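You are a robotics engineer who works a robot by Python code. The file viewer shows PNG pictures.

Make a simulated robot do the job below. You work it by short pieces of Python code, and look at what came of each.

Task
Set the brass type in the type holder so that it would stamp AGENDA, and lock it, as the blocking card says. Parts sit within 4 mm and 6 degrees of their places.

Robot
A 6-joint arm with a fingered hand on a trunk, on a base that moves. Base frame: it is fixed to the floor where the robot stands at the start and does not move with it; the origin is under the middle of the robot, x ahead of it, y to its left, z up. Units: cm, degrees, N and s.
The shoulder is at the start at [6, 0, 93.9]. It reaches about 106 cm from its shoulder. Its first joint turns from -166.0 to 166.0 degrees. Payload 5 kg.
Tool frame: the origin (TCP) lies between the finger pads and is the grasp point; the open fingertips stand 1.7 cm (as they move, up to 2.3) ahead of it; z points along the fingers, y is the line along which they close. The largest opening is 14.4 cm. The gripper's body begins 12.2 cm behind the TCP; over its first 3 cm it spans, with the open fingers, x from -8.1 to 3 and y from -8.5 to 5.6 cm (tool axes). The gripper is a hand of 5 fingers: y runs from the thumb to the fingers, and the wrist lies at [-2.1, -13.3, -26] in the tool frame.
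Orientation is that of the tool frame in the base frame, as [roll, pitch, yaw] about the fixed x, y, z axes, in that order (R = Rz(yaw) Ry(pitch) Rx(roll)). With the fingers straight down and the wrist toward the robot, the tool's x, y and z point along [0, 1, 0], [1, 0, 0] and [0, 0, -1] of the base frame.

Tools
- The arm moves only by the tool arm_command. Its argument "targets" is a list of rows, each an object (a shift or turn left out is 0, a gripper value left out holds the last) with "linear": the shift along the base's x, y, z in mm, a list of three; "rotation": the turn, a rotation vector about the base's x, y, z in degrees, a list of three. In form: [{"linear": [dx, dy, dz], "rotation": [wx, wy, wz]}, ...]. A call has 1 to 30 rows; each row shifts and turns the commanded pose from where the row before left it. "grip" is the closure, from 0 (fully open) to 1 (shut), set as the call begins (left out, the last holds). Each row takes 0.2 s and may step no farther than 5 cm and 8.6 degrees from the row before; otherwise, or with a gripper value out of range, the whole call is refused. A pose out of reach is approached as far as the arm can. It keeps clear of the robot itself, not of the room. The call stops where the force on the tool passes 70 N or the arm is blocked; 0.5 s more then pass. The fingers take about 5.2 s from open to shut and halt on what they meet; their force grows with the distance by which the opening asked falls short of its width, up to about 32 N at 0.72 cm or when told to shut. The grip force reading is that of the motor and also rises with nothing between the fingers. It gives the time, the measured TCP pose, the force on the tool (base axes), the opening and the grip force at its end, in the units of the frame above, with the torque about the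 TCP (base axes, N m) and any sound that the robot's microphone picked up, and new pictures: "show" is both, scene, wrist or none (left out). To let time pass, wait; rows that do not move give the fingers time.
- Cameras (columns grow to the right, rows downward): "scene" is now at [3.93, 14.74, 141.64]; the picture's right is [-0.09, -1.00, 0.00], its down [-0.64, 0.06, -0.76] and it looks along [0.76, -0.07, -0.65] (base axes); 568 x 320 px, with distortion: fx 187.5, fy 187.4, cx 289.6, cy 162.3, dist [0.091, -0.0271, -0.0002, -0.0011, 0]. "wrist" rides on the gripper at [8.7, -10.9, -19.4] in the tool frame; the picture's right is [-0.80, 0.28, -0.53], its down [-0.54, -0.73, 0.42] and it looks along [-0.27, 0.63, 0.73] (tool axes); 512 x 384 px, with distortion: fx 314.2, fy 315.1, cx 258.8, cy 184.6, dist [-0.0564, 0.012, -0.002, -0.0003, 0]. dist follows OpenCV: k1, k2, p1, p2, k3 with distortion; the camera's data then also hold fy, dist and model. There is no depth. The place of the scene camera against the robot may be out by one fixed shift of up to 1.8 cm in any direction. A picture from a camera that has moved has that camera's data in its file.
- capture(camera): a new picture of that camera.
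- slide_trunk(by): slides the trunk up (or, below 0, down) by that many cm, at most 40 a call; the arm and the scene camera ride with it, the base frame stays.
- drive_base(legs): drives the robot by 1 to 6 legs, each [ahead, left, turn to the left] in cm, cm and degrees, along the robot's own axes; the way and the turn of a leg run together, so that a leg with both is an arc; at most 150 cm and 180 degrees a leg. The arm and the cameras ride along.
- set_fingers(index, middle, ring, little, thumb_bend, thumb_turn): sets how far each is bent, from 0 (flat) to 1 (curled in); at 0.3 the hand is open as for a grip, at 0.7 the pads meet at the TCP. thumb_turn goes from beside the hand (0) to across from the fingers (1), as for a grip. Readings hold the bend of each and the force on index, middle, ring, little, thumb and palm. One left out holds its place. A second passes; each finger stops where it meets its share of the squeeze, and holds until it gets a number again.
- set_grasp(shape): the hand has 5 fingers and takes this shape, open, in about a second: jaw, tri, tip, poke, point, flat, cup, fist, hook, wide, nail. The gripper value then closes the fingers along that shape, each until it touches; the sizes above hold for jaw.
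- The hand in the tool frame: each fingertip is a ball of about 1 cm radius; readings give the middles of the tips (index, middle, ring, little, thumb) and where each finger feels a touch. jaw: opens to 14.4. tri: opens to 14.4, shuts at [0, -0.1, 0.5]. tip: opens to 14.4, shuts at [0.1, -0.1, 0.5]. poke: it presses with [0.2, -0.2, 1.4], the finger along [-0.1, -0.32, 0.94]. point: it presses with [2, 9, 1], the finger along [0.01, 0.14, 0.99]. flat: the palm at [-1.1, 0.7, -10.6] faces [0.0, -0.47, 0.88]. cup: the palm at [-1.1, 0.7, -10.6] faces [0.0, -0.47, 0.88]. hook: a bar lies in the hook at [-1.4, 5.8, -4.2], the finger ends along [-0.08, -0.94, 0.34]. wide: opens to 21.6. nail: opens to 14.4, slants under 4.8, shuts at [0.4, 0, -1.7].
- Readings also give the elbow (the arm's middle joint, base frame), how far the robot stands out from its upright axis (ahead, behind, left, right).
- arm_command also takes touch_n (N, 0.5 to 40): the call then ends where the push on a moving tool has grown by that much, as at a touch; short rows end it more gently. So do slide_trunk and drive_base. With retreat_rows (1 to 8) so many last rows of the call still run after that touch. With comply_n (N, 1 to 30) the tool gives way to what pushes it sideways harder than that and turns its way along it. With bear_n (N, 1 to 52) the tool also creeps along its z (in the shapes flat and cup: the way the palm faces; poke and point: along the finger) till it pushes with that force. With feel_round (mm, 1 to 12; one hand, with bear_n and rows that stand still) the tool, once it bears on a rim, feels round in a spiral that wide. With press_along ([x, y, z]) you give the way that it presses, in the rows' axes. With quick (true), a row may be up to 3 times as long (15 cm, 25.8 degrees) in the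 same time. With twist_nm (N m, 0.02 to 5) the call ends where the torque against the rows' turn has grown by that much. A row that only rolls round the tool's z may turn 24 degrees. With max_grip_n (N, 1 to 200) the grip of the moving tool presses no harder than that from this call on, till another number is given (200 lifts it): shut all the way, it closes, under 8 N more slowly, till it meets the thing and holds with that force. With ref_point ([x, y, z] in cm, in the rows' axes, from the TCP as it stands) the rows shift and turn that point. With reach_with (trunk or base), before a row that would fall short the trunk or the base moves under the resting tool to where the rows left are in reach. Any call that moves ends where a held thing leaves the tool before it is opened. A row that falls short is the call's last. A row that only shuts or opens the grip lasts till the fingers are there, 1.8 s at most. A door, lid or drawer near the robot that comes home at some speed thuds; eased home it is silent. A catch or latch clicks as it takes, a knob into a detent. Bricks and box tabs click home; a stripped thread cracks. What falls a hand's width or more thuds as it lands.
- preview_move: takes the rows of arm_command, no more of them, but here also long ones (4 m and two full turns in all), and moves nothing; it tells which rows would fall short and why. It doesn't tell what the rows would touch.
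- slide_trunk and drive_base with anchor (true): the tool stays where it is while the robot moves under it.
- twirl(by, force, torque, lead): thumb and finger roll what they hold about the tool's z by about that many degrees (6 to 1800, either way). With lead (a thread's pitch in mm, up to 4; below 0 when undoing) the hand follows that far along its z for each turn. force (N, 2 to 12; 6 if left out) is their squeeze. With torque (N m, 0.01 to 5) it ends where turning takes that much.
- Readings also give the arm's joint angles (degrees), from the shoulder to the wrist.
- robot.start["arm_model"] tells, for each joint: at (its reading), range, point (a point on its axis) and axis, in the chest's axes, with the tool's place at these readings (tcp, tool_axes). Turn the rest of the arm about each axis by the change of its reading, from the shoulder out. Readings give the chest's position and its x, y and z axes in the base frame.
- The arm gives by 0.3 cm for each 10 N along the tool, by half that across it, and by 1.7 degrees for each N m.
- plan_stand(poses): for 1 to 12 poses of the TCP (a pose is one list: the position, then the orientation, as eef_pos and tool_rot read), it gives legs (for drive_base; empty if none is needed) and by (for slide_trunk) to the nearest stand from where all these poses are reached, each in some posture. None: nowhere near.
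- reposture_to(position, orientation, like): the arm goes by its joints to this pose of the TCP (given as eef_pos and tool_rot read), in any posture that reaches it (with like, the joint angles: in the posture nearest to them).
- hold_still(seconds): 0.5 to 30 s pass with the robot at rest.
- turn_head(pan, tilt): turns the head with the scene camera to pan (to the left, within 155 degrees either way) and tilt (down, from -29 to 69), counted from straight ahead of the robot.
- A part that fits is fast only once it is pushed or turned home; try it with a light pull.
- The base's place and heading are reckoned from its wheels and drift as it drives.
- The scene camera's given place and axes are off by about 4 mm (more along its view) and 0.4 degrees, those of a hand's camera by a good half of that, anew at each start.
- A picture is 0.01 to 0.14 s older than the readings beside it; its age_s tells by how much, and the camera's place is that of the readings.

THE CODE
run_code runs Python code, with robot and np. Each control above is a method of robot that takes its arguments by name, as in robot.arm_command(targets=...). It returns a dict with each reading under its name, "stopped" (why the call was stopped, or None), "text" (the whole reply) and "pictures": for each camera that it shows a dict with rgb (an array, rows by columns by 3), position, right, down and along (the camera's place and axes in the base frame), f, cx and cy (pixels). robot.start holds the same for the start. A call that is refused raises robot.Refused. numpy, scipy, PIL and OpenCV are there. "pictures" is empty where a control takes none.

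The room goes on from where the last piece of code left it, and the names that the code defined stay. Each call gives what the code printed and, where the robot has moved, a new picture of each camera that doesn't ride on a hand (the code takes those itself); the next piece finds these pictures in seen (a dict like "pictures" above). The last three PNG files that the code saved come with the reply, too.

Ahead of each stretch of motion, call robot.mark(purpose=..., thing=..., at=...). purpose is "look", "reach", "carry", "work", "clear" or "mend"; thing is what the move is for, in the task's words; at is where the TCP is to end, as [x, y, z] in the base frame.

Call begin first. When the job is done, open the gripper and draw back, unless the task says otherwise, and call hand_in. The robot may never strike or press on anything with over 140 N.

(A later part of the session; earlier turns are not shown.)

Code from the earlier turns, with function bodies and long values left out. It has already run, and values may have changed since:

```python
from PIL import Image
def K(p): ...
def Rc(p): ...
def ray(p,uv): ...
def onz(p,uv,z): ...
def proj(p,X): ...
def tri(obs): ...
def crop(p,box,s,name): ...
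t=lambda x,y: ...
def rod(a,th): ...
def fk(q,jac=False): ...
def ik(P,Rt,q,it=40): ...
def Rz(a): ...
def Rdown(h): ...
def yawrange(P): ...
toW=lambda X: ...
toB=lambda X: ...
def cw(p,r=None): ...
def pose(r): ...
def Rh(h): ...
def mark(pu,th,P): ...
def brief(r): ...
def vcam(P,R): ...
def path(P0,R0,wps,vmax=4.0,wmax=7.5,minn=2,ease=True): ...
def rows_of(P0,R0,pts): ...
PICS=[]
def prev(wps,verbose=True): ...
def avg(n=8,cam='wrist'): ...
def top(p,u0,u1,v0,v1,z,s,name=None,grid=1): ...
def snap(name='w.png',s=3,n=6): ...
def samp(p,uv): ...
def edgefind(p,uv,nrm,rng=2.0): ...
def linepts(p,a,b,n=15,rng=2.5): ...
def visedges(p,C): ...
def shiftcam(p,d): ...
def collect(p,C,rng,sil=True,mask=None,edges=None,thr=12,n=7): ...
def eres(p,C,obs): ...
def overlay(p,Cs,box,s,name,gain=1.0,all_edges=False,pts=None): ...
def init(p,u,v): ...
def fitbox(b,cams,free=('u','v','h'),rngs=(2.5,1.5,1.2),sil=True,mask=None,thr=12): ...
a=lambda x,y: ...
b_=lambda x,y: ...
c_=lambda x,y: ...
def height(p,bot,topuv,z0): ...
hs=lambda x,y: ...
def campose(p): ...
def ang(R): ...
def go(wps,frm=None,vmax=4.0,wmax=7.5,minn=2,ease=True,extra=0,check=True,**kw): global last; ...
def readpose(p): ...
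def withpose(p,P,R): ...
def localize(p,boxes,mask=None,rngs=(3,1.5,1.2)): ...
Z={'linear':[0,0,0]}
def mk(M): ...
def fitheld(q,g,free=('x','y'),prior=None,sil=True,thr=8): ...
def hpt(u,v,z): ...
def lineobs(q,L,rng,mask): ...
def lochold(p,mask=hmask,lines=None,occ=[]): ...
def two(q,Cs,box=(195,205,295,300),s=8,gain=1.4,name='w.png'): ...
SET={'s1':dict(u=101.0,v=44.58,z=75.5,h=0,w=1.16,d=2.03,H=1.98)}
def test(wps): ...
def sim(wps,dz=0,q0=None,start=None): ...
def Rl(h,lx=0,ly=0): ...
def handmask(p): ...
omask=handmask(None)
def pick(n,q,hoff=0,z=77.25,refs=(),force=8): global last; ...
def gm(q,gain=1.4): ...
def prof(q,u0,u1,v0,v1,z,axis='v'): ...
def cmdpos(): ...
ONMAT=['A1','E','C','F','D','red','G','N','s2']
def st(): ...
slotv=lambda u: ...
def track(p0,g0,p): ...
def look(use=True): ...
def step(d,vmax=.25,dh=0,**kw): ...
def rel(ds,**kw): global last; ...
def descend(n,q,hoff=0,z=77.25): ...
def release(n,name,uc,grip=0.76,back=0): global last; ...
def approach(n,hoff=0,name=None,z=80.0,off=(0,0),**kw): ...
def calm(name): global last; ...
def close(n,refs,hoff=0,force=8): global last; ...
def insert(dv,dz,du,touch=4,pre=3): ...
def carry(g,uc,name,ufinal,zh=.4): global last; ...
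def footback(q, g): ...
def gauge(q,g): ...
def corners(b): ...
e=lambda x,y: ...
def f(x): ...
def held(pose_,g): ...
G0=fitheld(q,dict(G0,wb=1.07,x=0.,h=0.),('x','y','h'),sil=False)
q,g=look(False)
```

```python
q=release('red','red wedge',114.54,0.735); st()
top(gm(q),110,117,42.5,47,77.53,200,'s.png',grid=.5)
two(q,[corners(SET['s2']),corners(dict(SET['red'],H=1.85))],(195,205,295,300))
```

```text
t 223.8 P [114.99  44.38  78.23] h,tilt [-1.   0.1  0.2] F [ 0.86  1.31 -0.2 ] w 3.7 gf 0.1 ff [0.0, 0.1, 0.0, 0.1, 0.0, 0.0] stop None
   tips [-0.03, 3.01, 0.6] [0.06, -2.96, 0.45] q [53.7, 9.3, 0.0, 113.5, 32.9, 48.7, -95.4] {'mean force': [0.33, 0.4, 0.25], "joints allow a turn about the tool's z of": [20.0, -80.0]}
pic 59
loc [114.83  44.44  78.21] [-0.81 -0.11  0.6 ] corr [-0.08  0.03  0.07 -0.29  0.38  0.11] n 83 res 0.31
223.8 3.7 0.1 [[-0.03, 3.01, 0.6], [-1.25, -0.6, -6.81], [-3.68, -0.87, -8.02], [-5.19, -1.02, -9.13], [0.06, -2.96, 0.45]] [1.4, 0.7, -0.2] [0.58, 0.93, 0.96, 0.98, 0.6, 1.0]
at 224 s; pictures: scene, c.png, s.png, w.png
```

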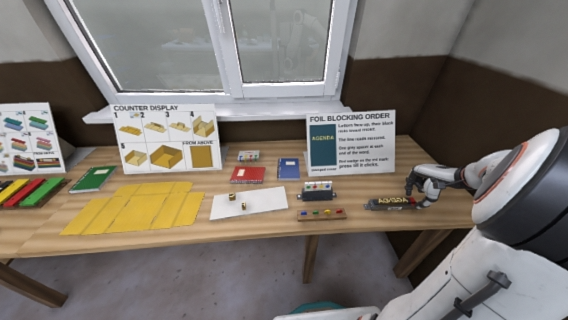

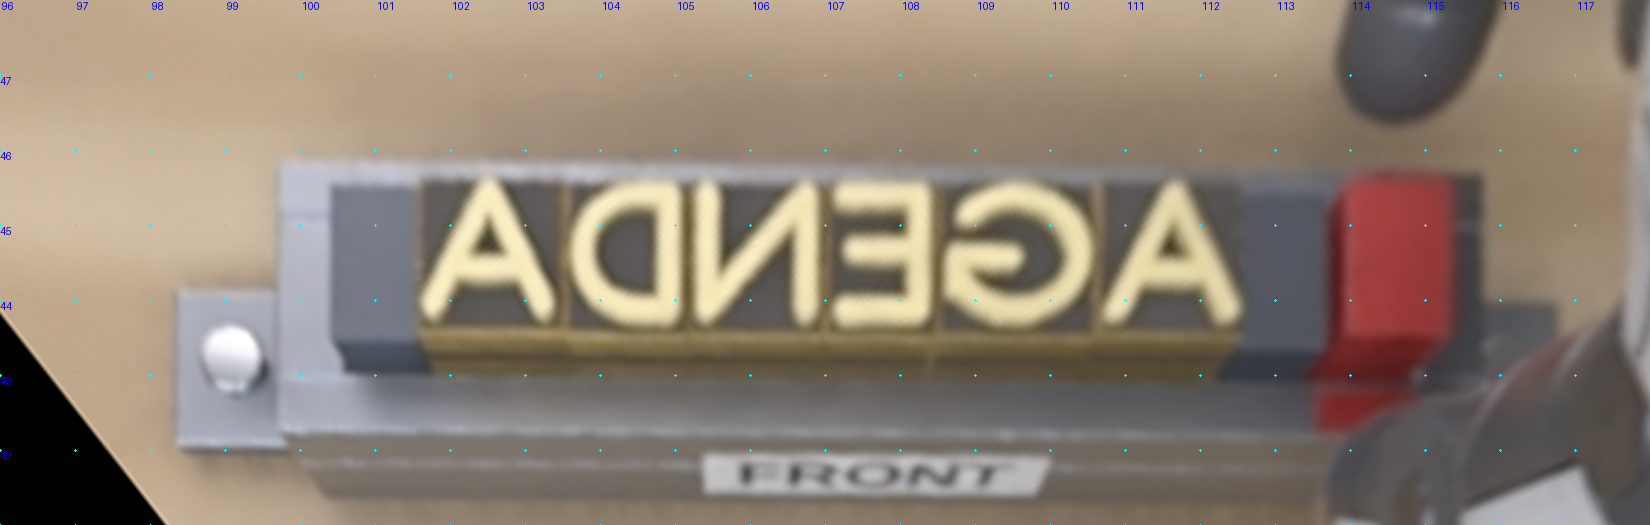

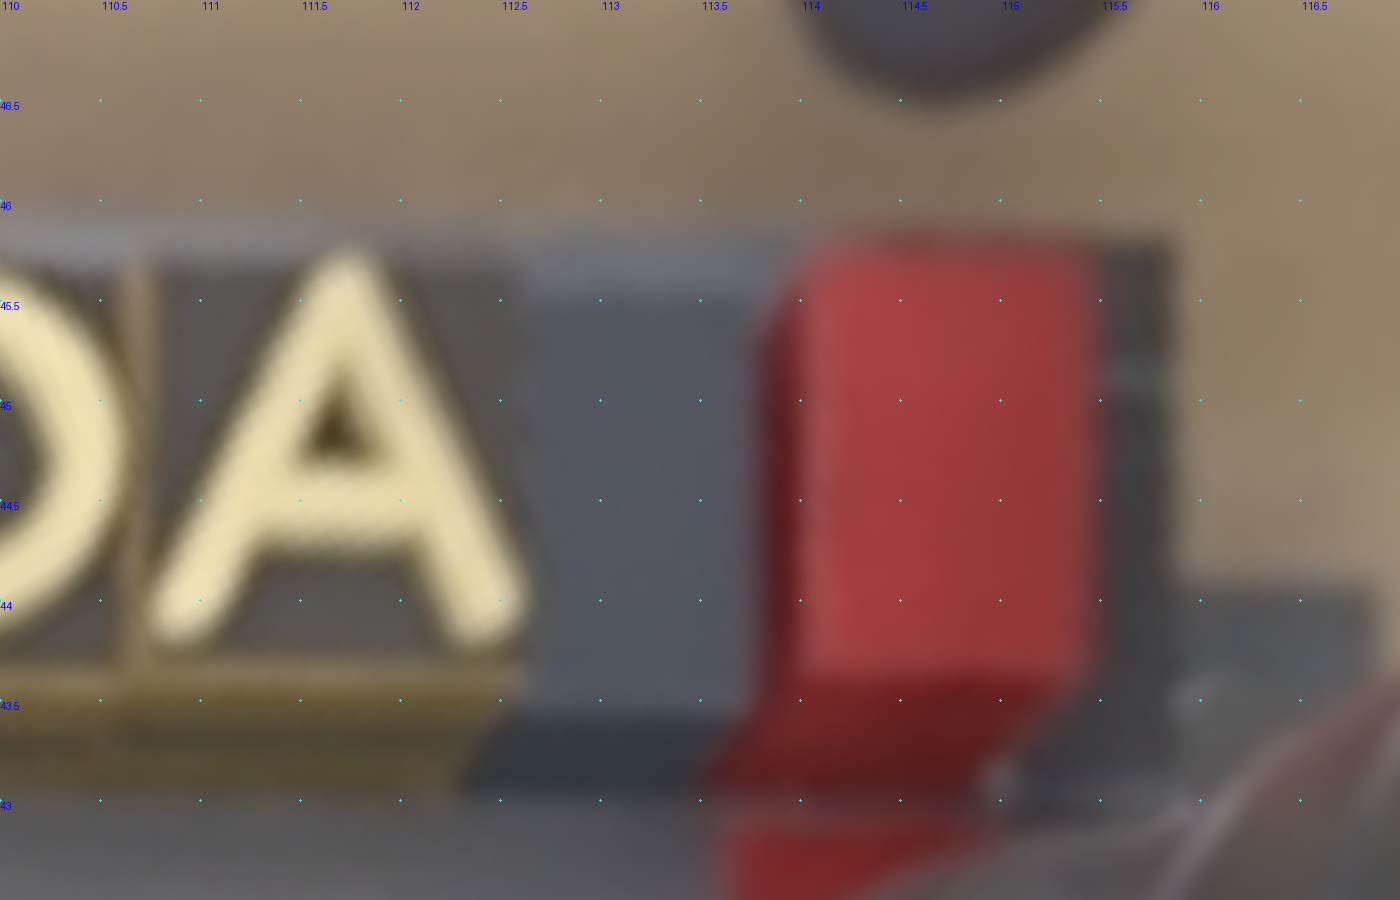

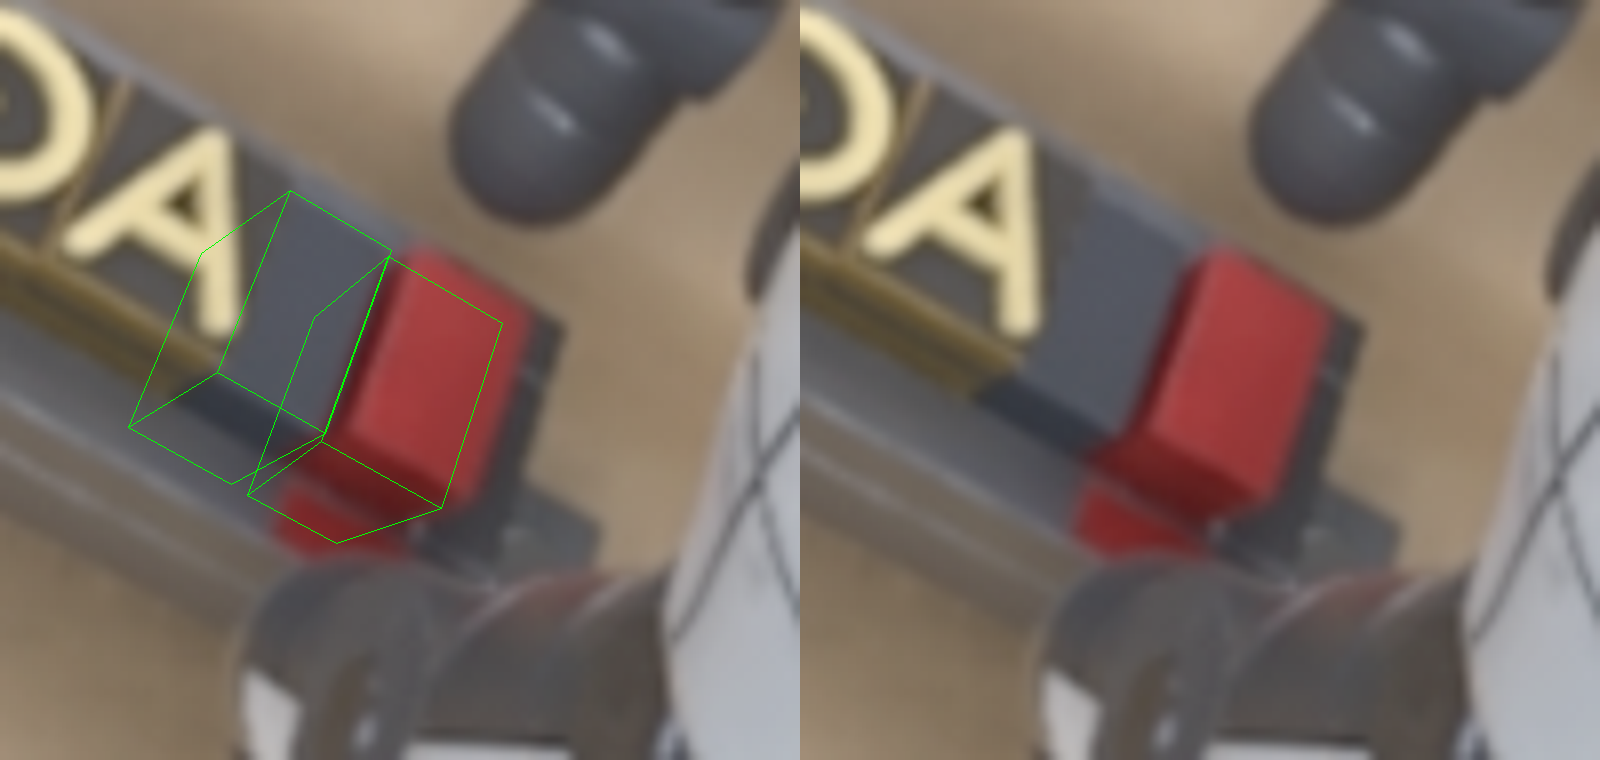

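```python
mark('reach','red wedge',[114.8,44.45,79.6])
rel([[0,0,.8],[0,.05,1.3],[0,.05,.7]])
last=robot.set_grasp(shape='poke'); brief(last); st()
p=snap('w.png',2); q=lochold(p,omask,occ=list(SET.values())); print(cmdpos())
P,R=q['pose']; print('tip',P+R@last['fingertips'][0])
top(gm(q),96,118,41,48,77.75,75,'c.png')
```

```text
t 224.8 P [114.8   44.22  81.07] h,tilt [-1.   0.2  0.1] F [-0.79 -0.23 -0.1 ] w 3.7 gf 0.0 ff [0.1, 0.1, 0.1, 0.0, 0.0, 0.0] stop None
   tips [-0.03, 3.01, 0.6] [0.06, -2.96, 0.45] q [53.7, 7.2, 0.0, 111.7, 29.1, 52.0, -92.5] {"joints allow a turn about the tool's z of": [30.0, -80.0]}
t 226.4 P [114.79  44.21  81.06] h,tilt [-1.   0.2  0.1] F [ 0.86 -0.08  0.4 ] w 0.0 gf 0.0 ff [0.0, 0.0, 0.0, 0.0, 0.1, 0.1] stop None
   tips [0.33, 0.9, 0.62] [1.42, 0.22, -5.67] q [53.7, 7.2, 0.0, 111.8, 29.1, 51.9, -92.4] {}
226.4 0.0 0.0 [[0.33, 0.9, 0.62], [-1.18, -0.59, -5.92], [-3.5, -1.04, -7.14], [-5.36, -1.19, -7.97], [1.42, 0.22, -5.67]] [0.7, -0.5, 0.4] [0.68, 0.9, 0.92, 0.93, 1.0, 0.95]
pic 60
loc [114.89  44.41  81.27] [-0.83 -1.01  0.25] corr [-0.01  0.12  0.27 -1.26  0.18  0.07] n 88 res 0.2
[114.8   44.43  80.98]
tip [114.57  45.31  80.64]
at 226 s; pictures: scene, w.png, c.png
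```

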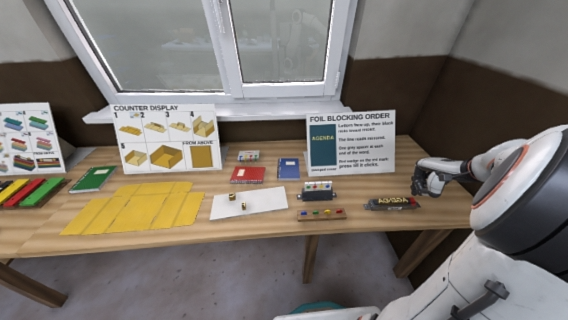

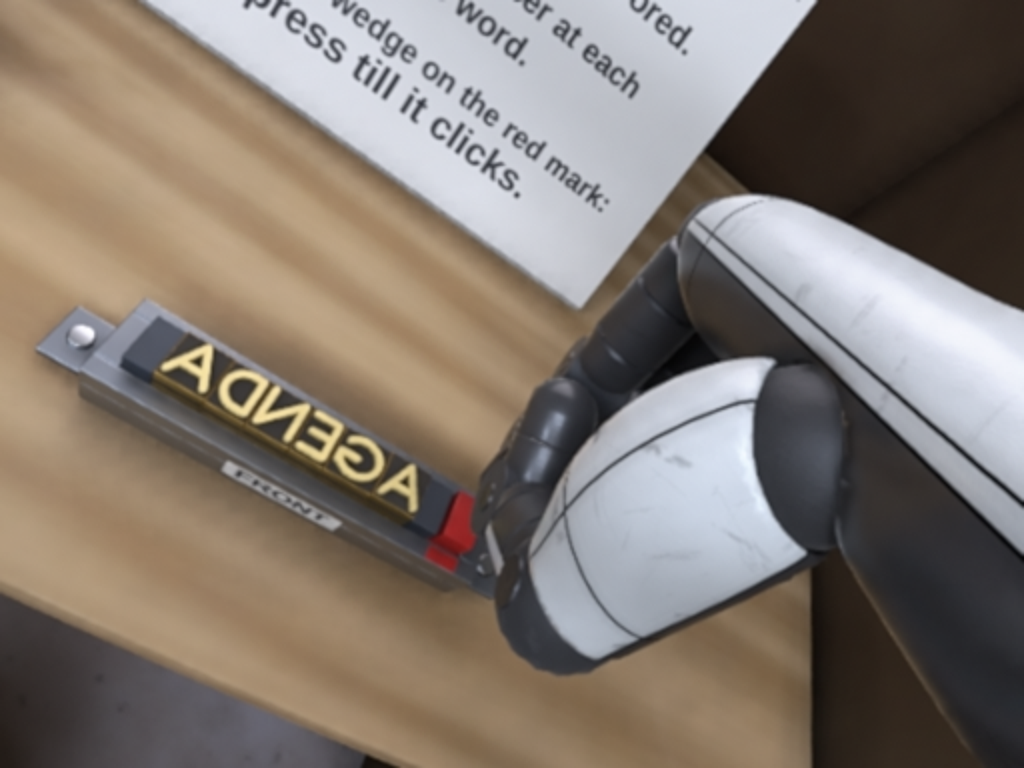

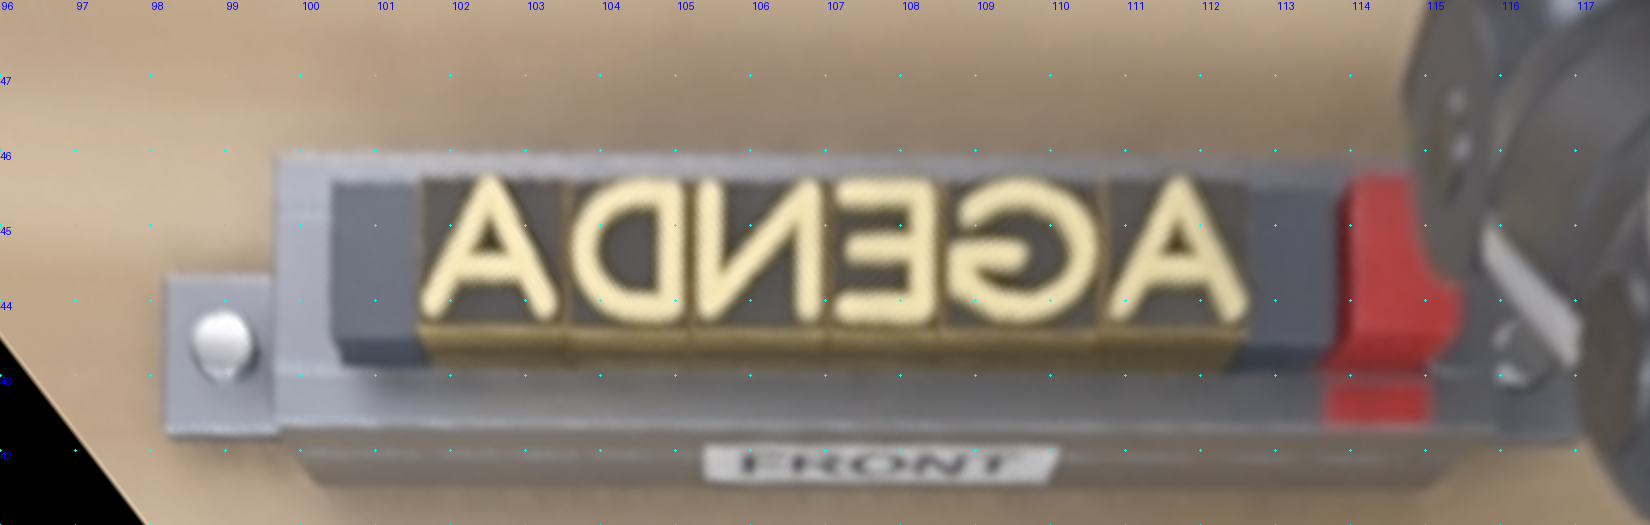

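```python
rel([[.08,-.3,-.4],[.07,-.25,-.45]],touch_n=3,max_grip_n=200); st()
C=cmdpos(); P,R=pose(last); print(C,'tip',C+R@last['fingertips'][0])
```

```text
t 227.3 P [115.11  43.8   80.15] h,tilt [-1.   0.2  0.2] F [0.4  0.11 0.3 ] w 0.0 gf 0.1 ff [0.0, 0.0, 0.0, 0.0, 0.0, 0.1] stop None
   tips [0.37, 0.12, 0.52] [0.77, -0.44, -5.83] q [54.4, 7.6, 0.0, 112.6, 30.2, 51.5, -94.1] {"joints allow a turn about the tool's z of": [30.0, -80.0]}
227.3 0.0 0.1 [[0.37, 0.12, 0.52], [-1.32, -0.54, -6.69], [-3.49, -1.03, -7.84], [-5.2, -1.22, -8.76], [0.77, -0.44, -5.83]] [0.4, -0.1, 0.3] [0.71, 0.93, 0.95, 0.96, 1.0, 1.0]
[114.95  43.9   80.21] tip [114.59  44.03  79.69]
at 227 s; pictures: scene
```

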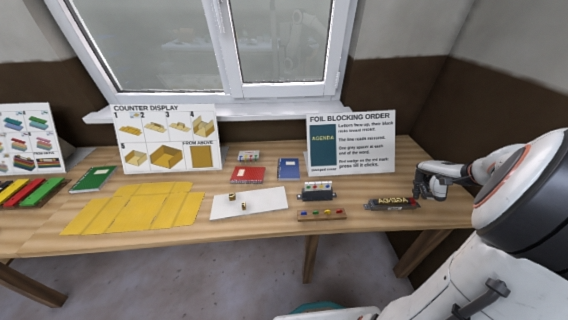

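```python
mark('work','red wedge',[115.0,44.3,78.7])
rel([[.03,.22,-.15],[.02,.16,-.2],[0,0,-.2],[0,0,-.2]]+[[0,0,-.11]]*14+[[0,0,0]]*2,touch_n=18); print(last['text'])
```

```text
t 231.1 P [115.01  44.3   79.1 ] h,tilt [-1.    0.71  0.49] F [-1.03 -0.02  3.8 ] w 0.0 gf 0.0 ff [3.1, 0.0, 0.0, 0.0, 0.0, 0.0] stop stopped in row 16: the force on the tool changed by as much as was asked; the commanded pose now lies on the row's line, as far along as the tool got
   tips [0.31, 0.03, 0.38] [0.77, -0.44, -5.83] q [54.1, 8.9, 0.0, 112.9, 32.3, 50.1, -95.1] {'touch': [[0.77, 0.52, 1.58], None, None, None, None], "joints allow a turn about the tool's z of": [30.0, -80.0], 'heard': 'snap', 'stopped in row 16': "the force on the tool changed by as much as was asked; the commanded pose now lies on the row's line, as far along as the tool got"}
time_s: 231.1
eef_pos: [121.75, -19.14, 79.1]
tool_rot: [179.3, -0.5, 149.0]
force: [-0.9, 0.5, 3.8]
moment: [0.04, 0.03, 0.0]
gripper_width: 0.0
grip_force: 0.0
shape: poke
bend: [0.71, 0.93, 0.95, 0.96, 1.0, 1.0]
finger forces: [3.1, 0.0, 0.0, 0.0, 0.0, 0.0]
fingertips: [[0.31, 0.03, 0.38], [-1.32, -0.54, -6.69], [-3.49, -1.03, -7.84], [-5.2, -1.22, -8.76], [0.77, -0.44, -5.83]]
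touch: [[0.77, 0.52, 1.58], -, -, -, -]
joint angles: [54.1, 8.9, 0.0, 112.9, 32.3, 50.1, -95.1]
elbow: [80.02, -36.32, 123.27]
joints allow a turn about the tool's z of: [30.0, -80.0]
trunk travel left (down, up): [-29.8, 29.2]
robot x, y, heading: [68.1, -42.94, 61.1]
stands out: [52.8, 31.9, 31.9, 44.7]
chest position: [67.87, -42.91, 88.8]
chest axes: [[0.4852, 0.8744, -0.0003], [-0.8744, 0.4852, 0.0005], [0.0005, 0.0, 1.0]]
head pan, tilt: [-4.9, 40.2]
heard: snap
stopped in row 16: the force on the tool changed by as much as was asked; the commanded pose now lies on the row's line, as far along as the tool got
at 231 s; pictures: scene
```

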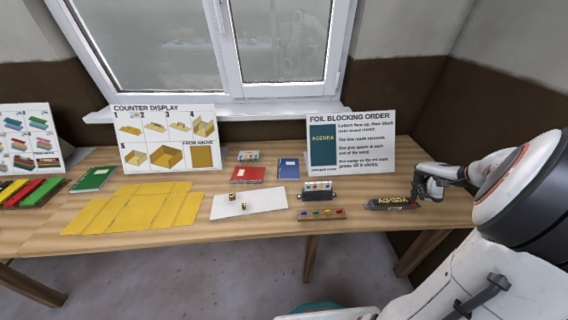

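```python
mark('clear','red wedge',[115.3,44,84.5])
rel([[0,0,.8],[.1,0,1.6],[.1,-.15,1.8],[.1,-.15,1.0]])
last=robot.set_grasp(shape='jaw'); brief(last)
p=snap('w.png',3); q=withpose(p,*readpose(p))
top(gm(q),96,118,41,48,77.75,75,'c.png'); top(gm(q),110,117,42.5,47,77.53,200,'s.png',grid=.5)
```

```text
t 232.3 P [115.3   43.9   84.21] h,tilt [-0.6  0.2 -0. ] F [ 0.7  -0.41 -0.4 ] w 0.0 gf 0.0 ff [0.0, 0.1, 0.1, 0.1, 0.0, 0.1] stop None
   tips [0.33, 0.08, 0.49] [0.77, -0.44, -5.83] q [54.4, 5.5, 0.0, 108.9, 24.9, 56.8, -90.6] {"joints allow a turn about the tool's z of": [30.0, -70.0]}
t 233.2 P [115.32  43.82  84.16] h,tilt [-0.4  0.2  0.1] F [0.25 0.37 0.9 ] w 13.43 gf 0.1 ff [0.1, 0.1, 0.0, 0.0, 0.1, 0.1] stop None
   tips [0.77, 7.8, 0.63] [-0.07, -7.84, 0.33] q [54.4, 5.6, 0.0, 108.7, 24.8, 57.0, -90.7] {}
pic 61
at 234 s; pictures: scene, w.png, c.png, s.png
```

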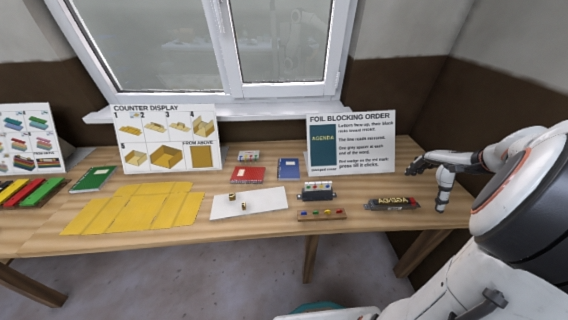

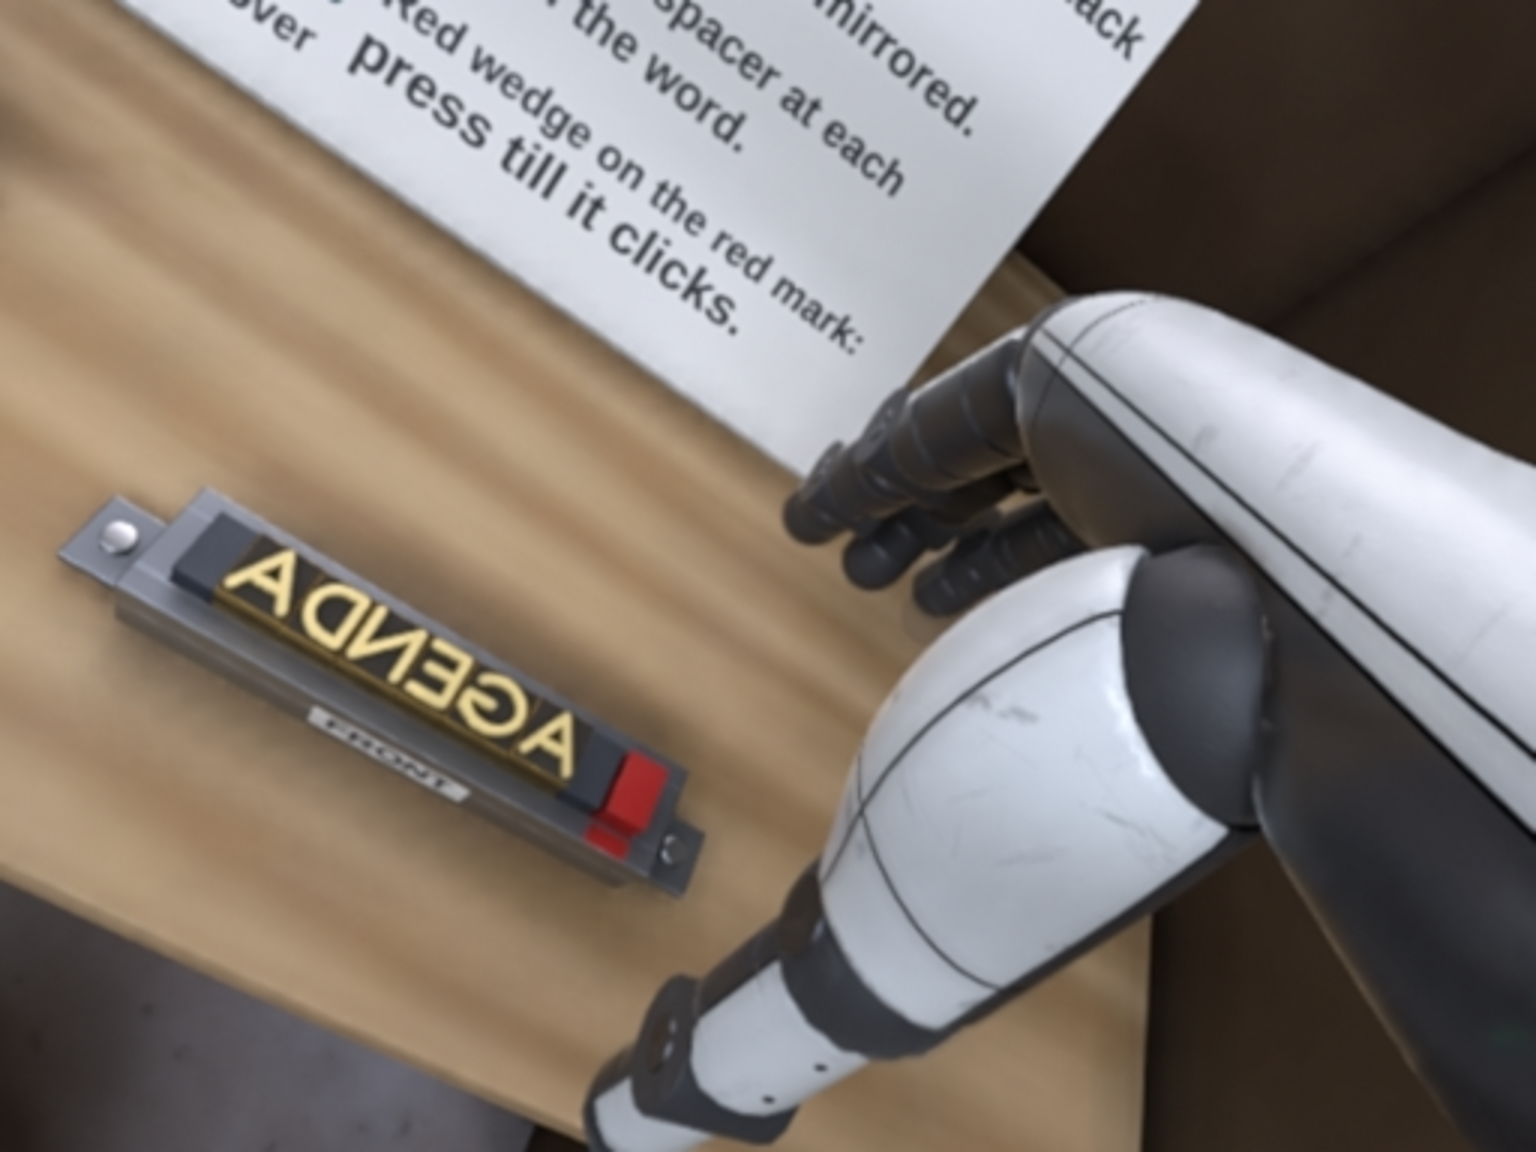

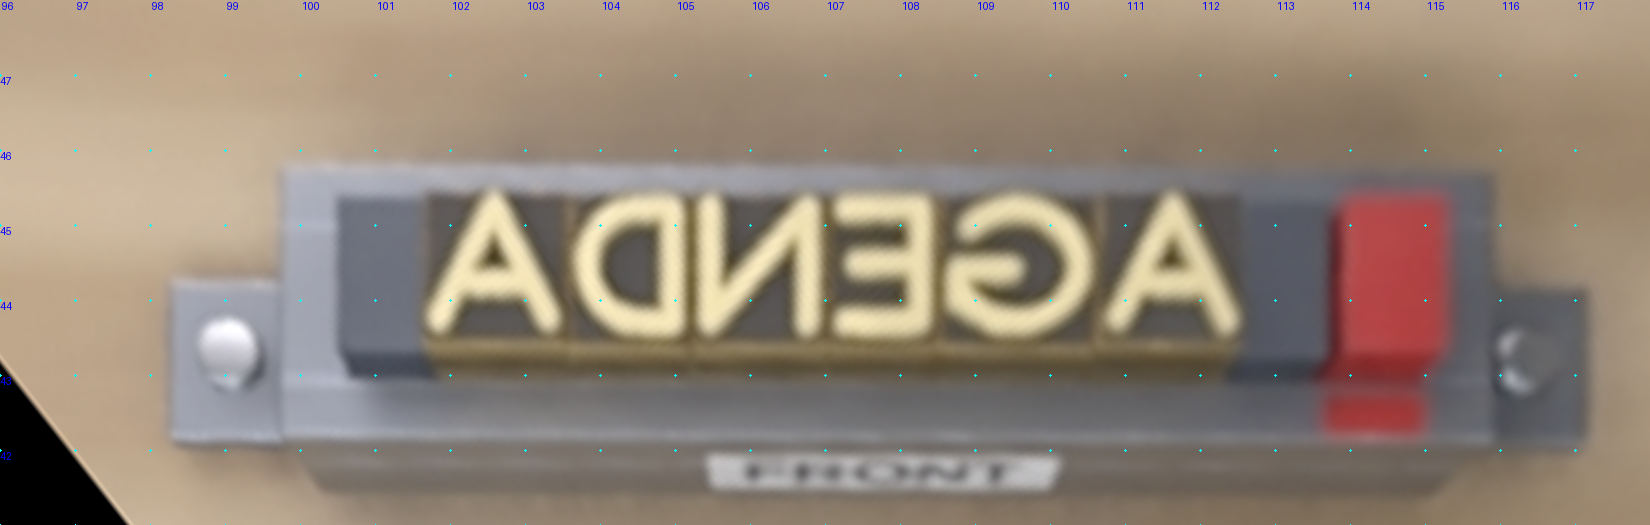

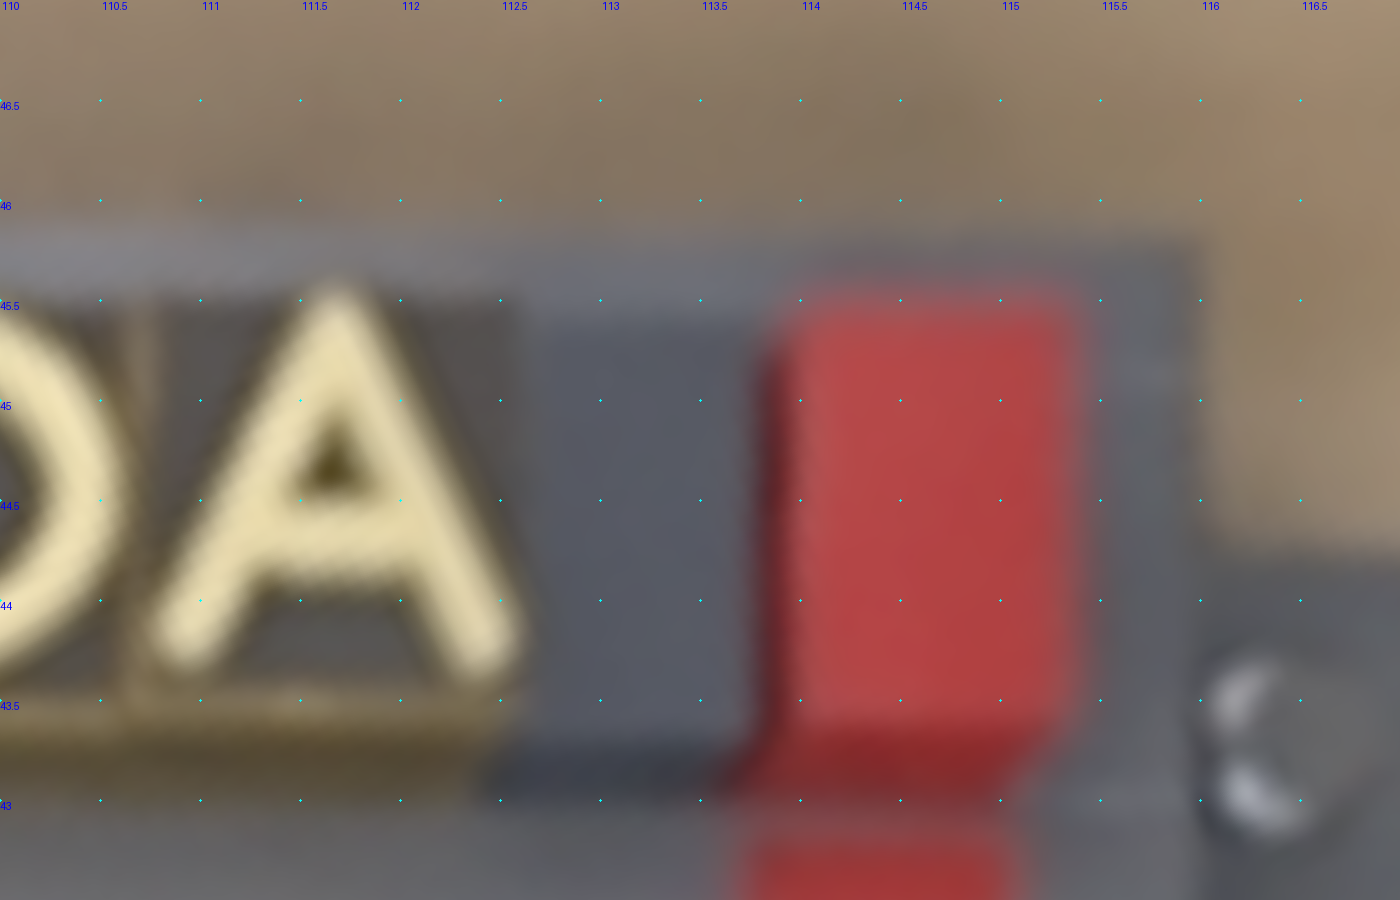

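```python
T=np.array([114.72,44.42,78.3]); mark('reach','red wedge',T)
last=robot.set_grasp(shape='tip')
C=cmdpos(); R=pose(last)[1]
go([(T+[0,0,1.6],R)],frm=(C,R),vmax=.33,grip=0.735); st()
assert abs(last['fingertips'][0][0])<.15
rel([[0,0,-.5],[0,0,-.5],[0,0,-.4],[0,0,-.2]],touch_n=3)
last=robot.arm_command(targets=[Z]*2,grip=1,max_grip_n=7); brief(last); st()
p=snap(None); two(p,[])
```

```text
t 239.7 P [114.83  44.44  80.01] h,tilt [-0.4  0.1  0.1] F [-0.78  0.36 -0.2 ] w 3.9 gf 0.0 ff [0.0, 0.0, 0.0, 0.1, 0.1, 0.0] stop None
   tips [0.0, 2.76, 0.55] [0.01, -3.07, 0.37] q [53.4, 8.0, 0.0, 112.3, 30.2, 50.9, -93.4] {"joints allow a turn about the tool's z of": [30.0, -80.0]}
239.7 3.9 0.0 [[0.0, 2.76, 0.55], [-1.14, -0.5, -6.57], [-3.5, -1.04, -7.92], [-5.1, -1.22, -8.77], [0.01, -3.07, 0.37]] [-0.5, 0.7, -0.2] [0.59, 0.93, 0.95, 0.96, 0.59, 1.0]
t 240.9 P [114.84  44.34  78.35] h,tilt [-0.4  0.1  0.1] F [-0.14  0.04  0.  ] w 3.9 gf 0.1 ff [0.0, 0.0, 0.0, 0.0, 0.0, 0.0] stop None
   tips [0.0, 2.76, 0.55] [0.01, -3.07, 0.37] q [53.6, 9.2, 0.0, 113.4, 32.4, 49.1, -95.3] {"joints allow a turn about the tool's z of": [20.0, -80.0]}
t 243.2 P [114.86  44.38  78.4 ] h,tilt [-0.7  0.1 -0. ] F [0.37 1.37 2.  ] w 1.72 gf 5.1 ff [6.2, 0.0, 0.0, 0.0, 5.1, 0.1] stop None
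   tips [0.12, 1.75, 0.63] [-0.01, -1.83, 0.47] q [53.5, 9.2, 0.0, 113.4, 32.4, 49.0, -95.2] {'mean force': [0.38, 0.52, 0.45], 'touch': [[0.06, 1.14, 0.92], None, None, None, [0.03, -0.92, 0.84]], "joints allow a turn about the tool's z of": [20.0, -80.0]}
243.2 1.72 5.1 [[0.12, 1.75, 0.63], [-1.17, -0.51, -7.73], [-3.45, -0.86, -8.82], [-5.18, -1.02, -9.6], [-0.01, -1.83, 0.47]] [1.0, 1.0, 2.0] [0.65, 0.97, 0.99, 1.0, 0.65, 1.0]
pic 62
at 243 s; pictures: scene, w.png
```

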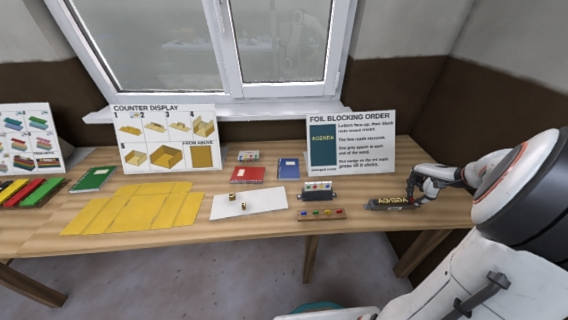

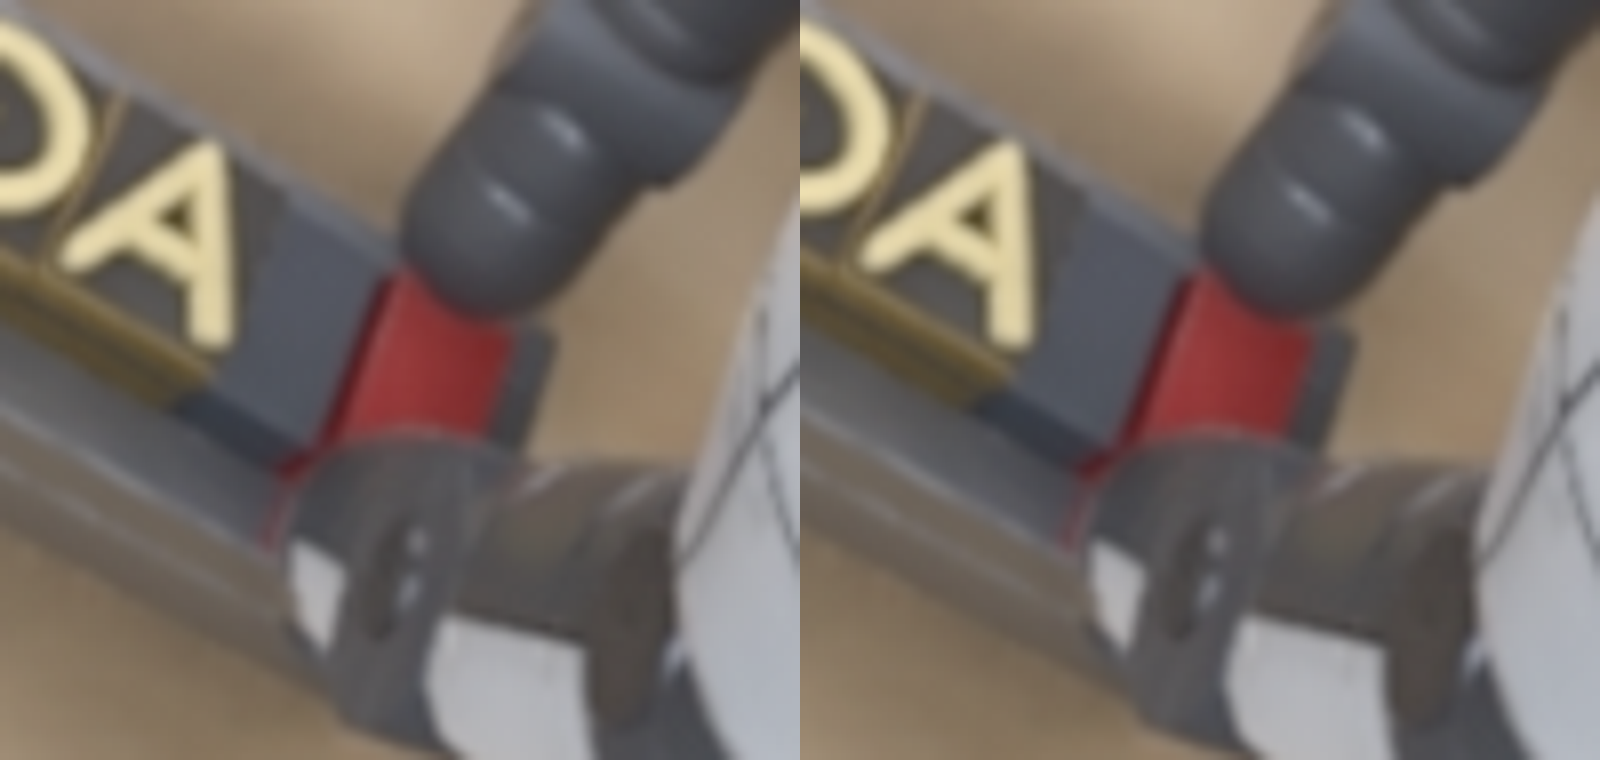

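```python
mark('work','red wedge',T+[0,0,.18])
rel([[0,0,.06]]*3+[[0,0,0]]*3,touch_n=5); st()
p2=snap(None)
a=overlay(PICS[-2],[],(195,205,295,300),8,None,1.4); b_=overlay(p2,[],(195,205,295,300),8,None,1.4); im=Image.new('RGB',(1600,760)); im.paste(a,(0,0)); im.paste(b_,(800,0)); im.save('w.png')
```

```text
t 244.5 P [114.68  44.57  78.65] h,tilt [-0.5  0.2 -0. ] F [-0.42  0.33  3.9 ] w 1.31 gf 5.2 ff [2.9, 0.0, 0.0, 0.0, 2.9, 0.0] stop None
   tips [0.12, 1.31, 0.41] [0.04, -1.53, 0.39] q [53.4, 8.9, 0.0, 113.1, 32.0, 49.3, -94.7] {'mean force': [0.37, -0.08, 2.59], 'touch': [[0.08, 1.0, 1.28], None, None, None, [0.05, -1.09, 1.2]], "joints allow a turn about the tool's z of": [20.0, -80.0]}
244.5 1.31 5.2 [[0.12, 1.31, 0.41], [-1.2, -0.45, -7.92], [-3.54, -0.81, -8.96], [-5.21, -0.83, -9.65], [0.04, -1.53, 0.39]] [-0.2, 0.5, 3.9] [0.67, 0.99, 1.0, 1.0, 0.66, 1.0]
pic 63
at 245 s; pictures: scene, w.png
```

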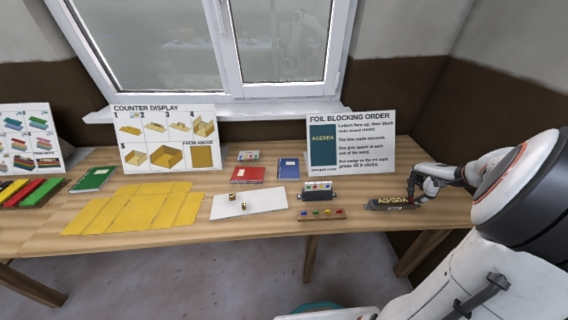

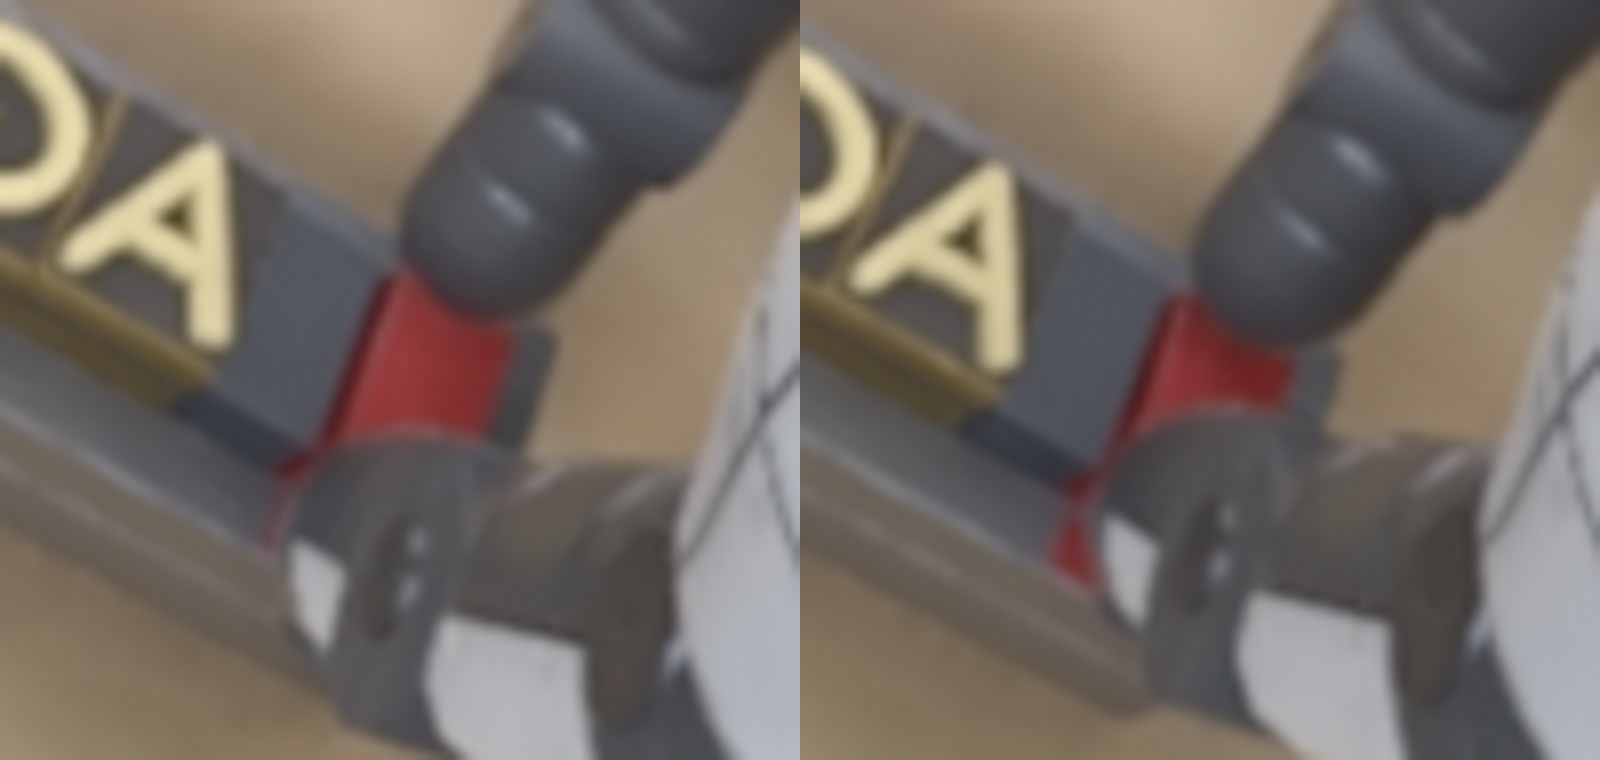

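```python
C=cmdpos(); R=pose(last)[1]; T=np.array([116,40,92.])
mark('clear','type holder',T)
go([(C+[0,0,3.5],R),(T,R)],frm=(C,R),vmax=1.1,grip=0)
p=snap('w.png',2); q=withpose(p,*readpose(p)); top(gm(q),96,118,41,48,77.65,75,'c.png')
S3=cw(robot.capture(camera='scene')['pictures']['scene']); crop(S3,(170,100,450,240),6,'s.png'); st()
```

```text
t 248.1 P [115.99  40.08  92.12] h,tilt [-0.5  0.2 -0. ] F [-0.73  0.27 -0.2 ] w 13.54 gf 0.0 ff [0.0, 0.0, 0.0, 0.0, 0.1, 0.0] stop None
   tips [0.07, 7.69, 0.55] [0.02, -8.27, 0.32] q [59.0, 0.0, 0.0, 104.1, 17.1, 69.9, -91.1] {"joints allow a turn about the tool's z of": [190.0, -70.0]}
pic 64
248.1 13.54 0.0 [[0.07, 7.69, 0.55], [-1.29, -0.53, -6.68], [-3.52, -1.11, -7.88], [-5.04, -1.23, -8.75], [0.02, -8.27, 0.32]] [-0.5, 0.6, -0.2] [0.32, 0.93, 0.95, 0.96, 0.32, 0.97]
at 251 s; pictures: scene, w.png, c.png, s.png
```

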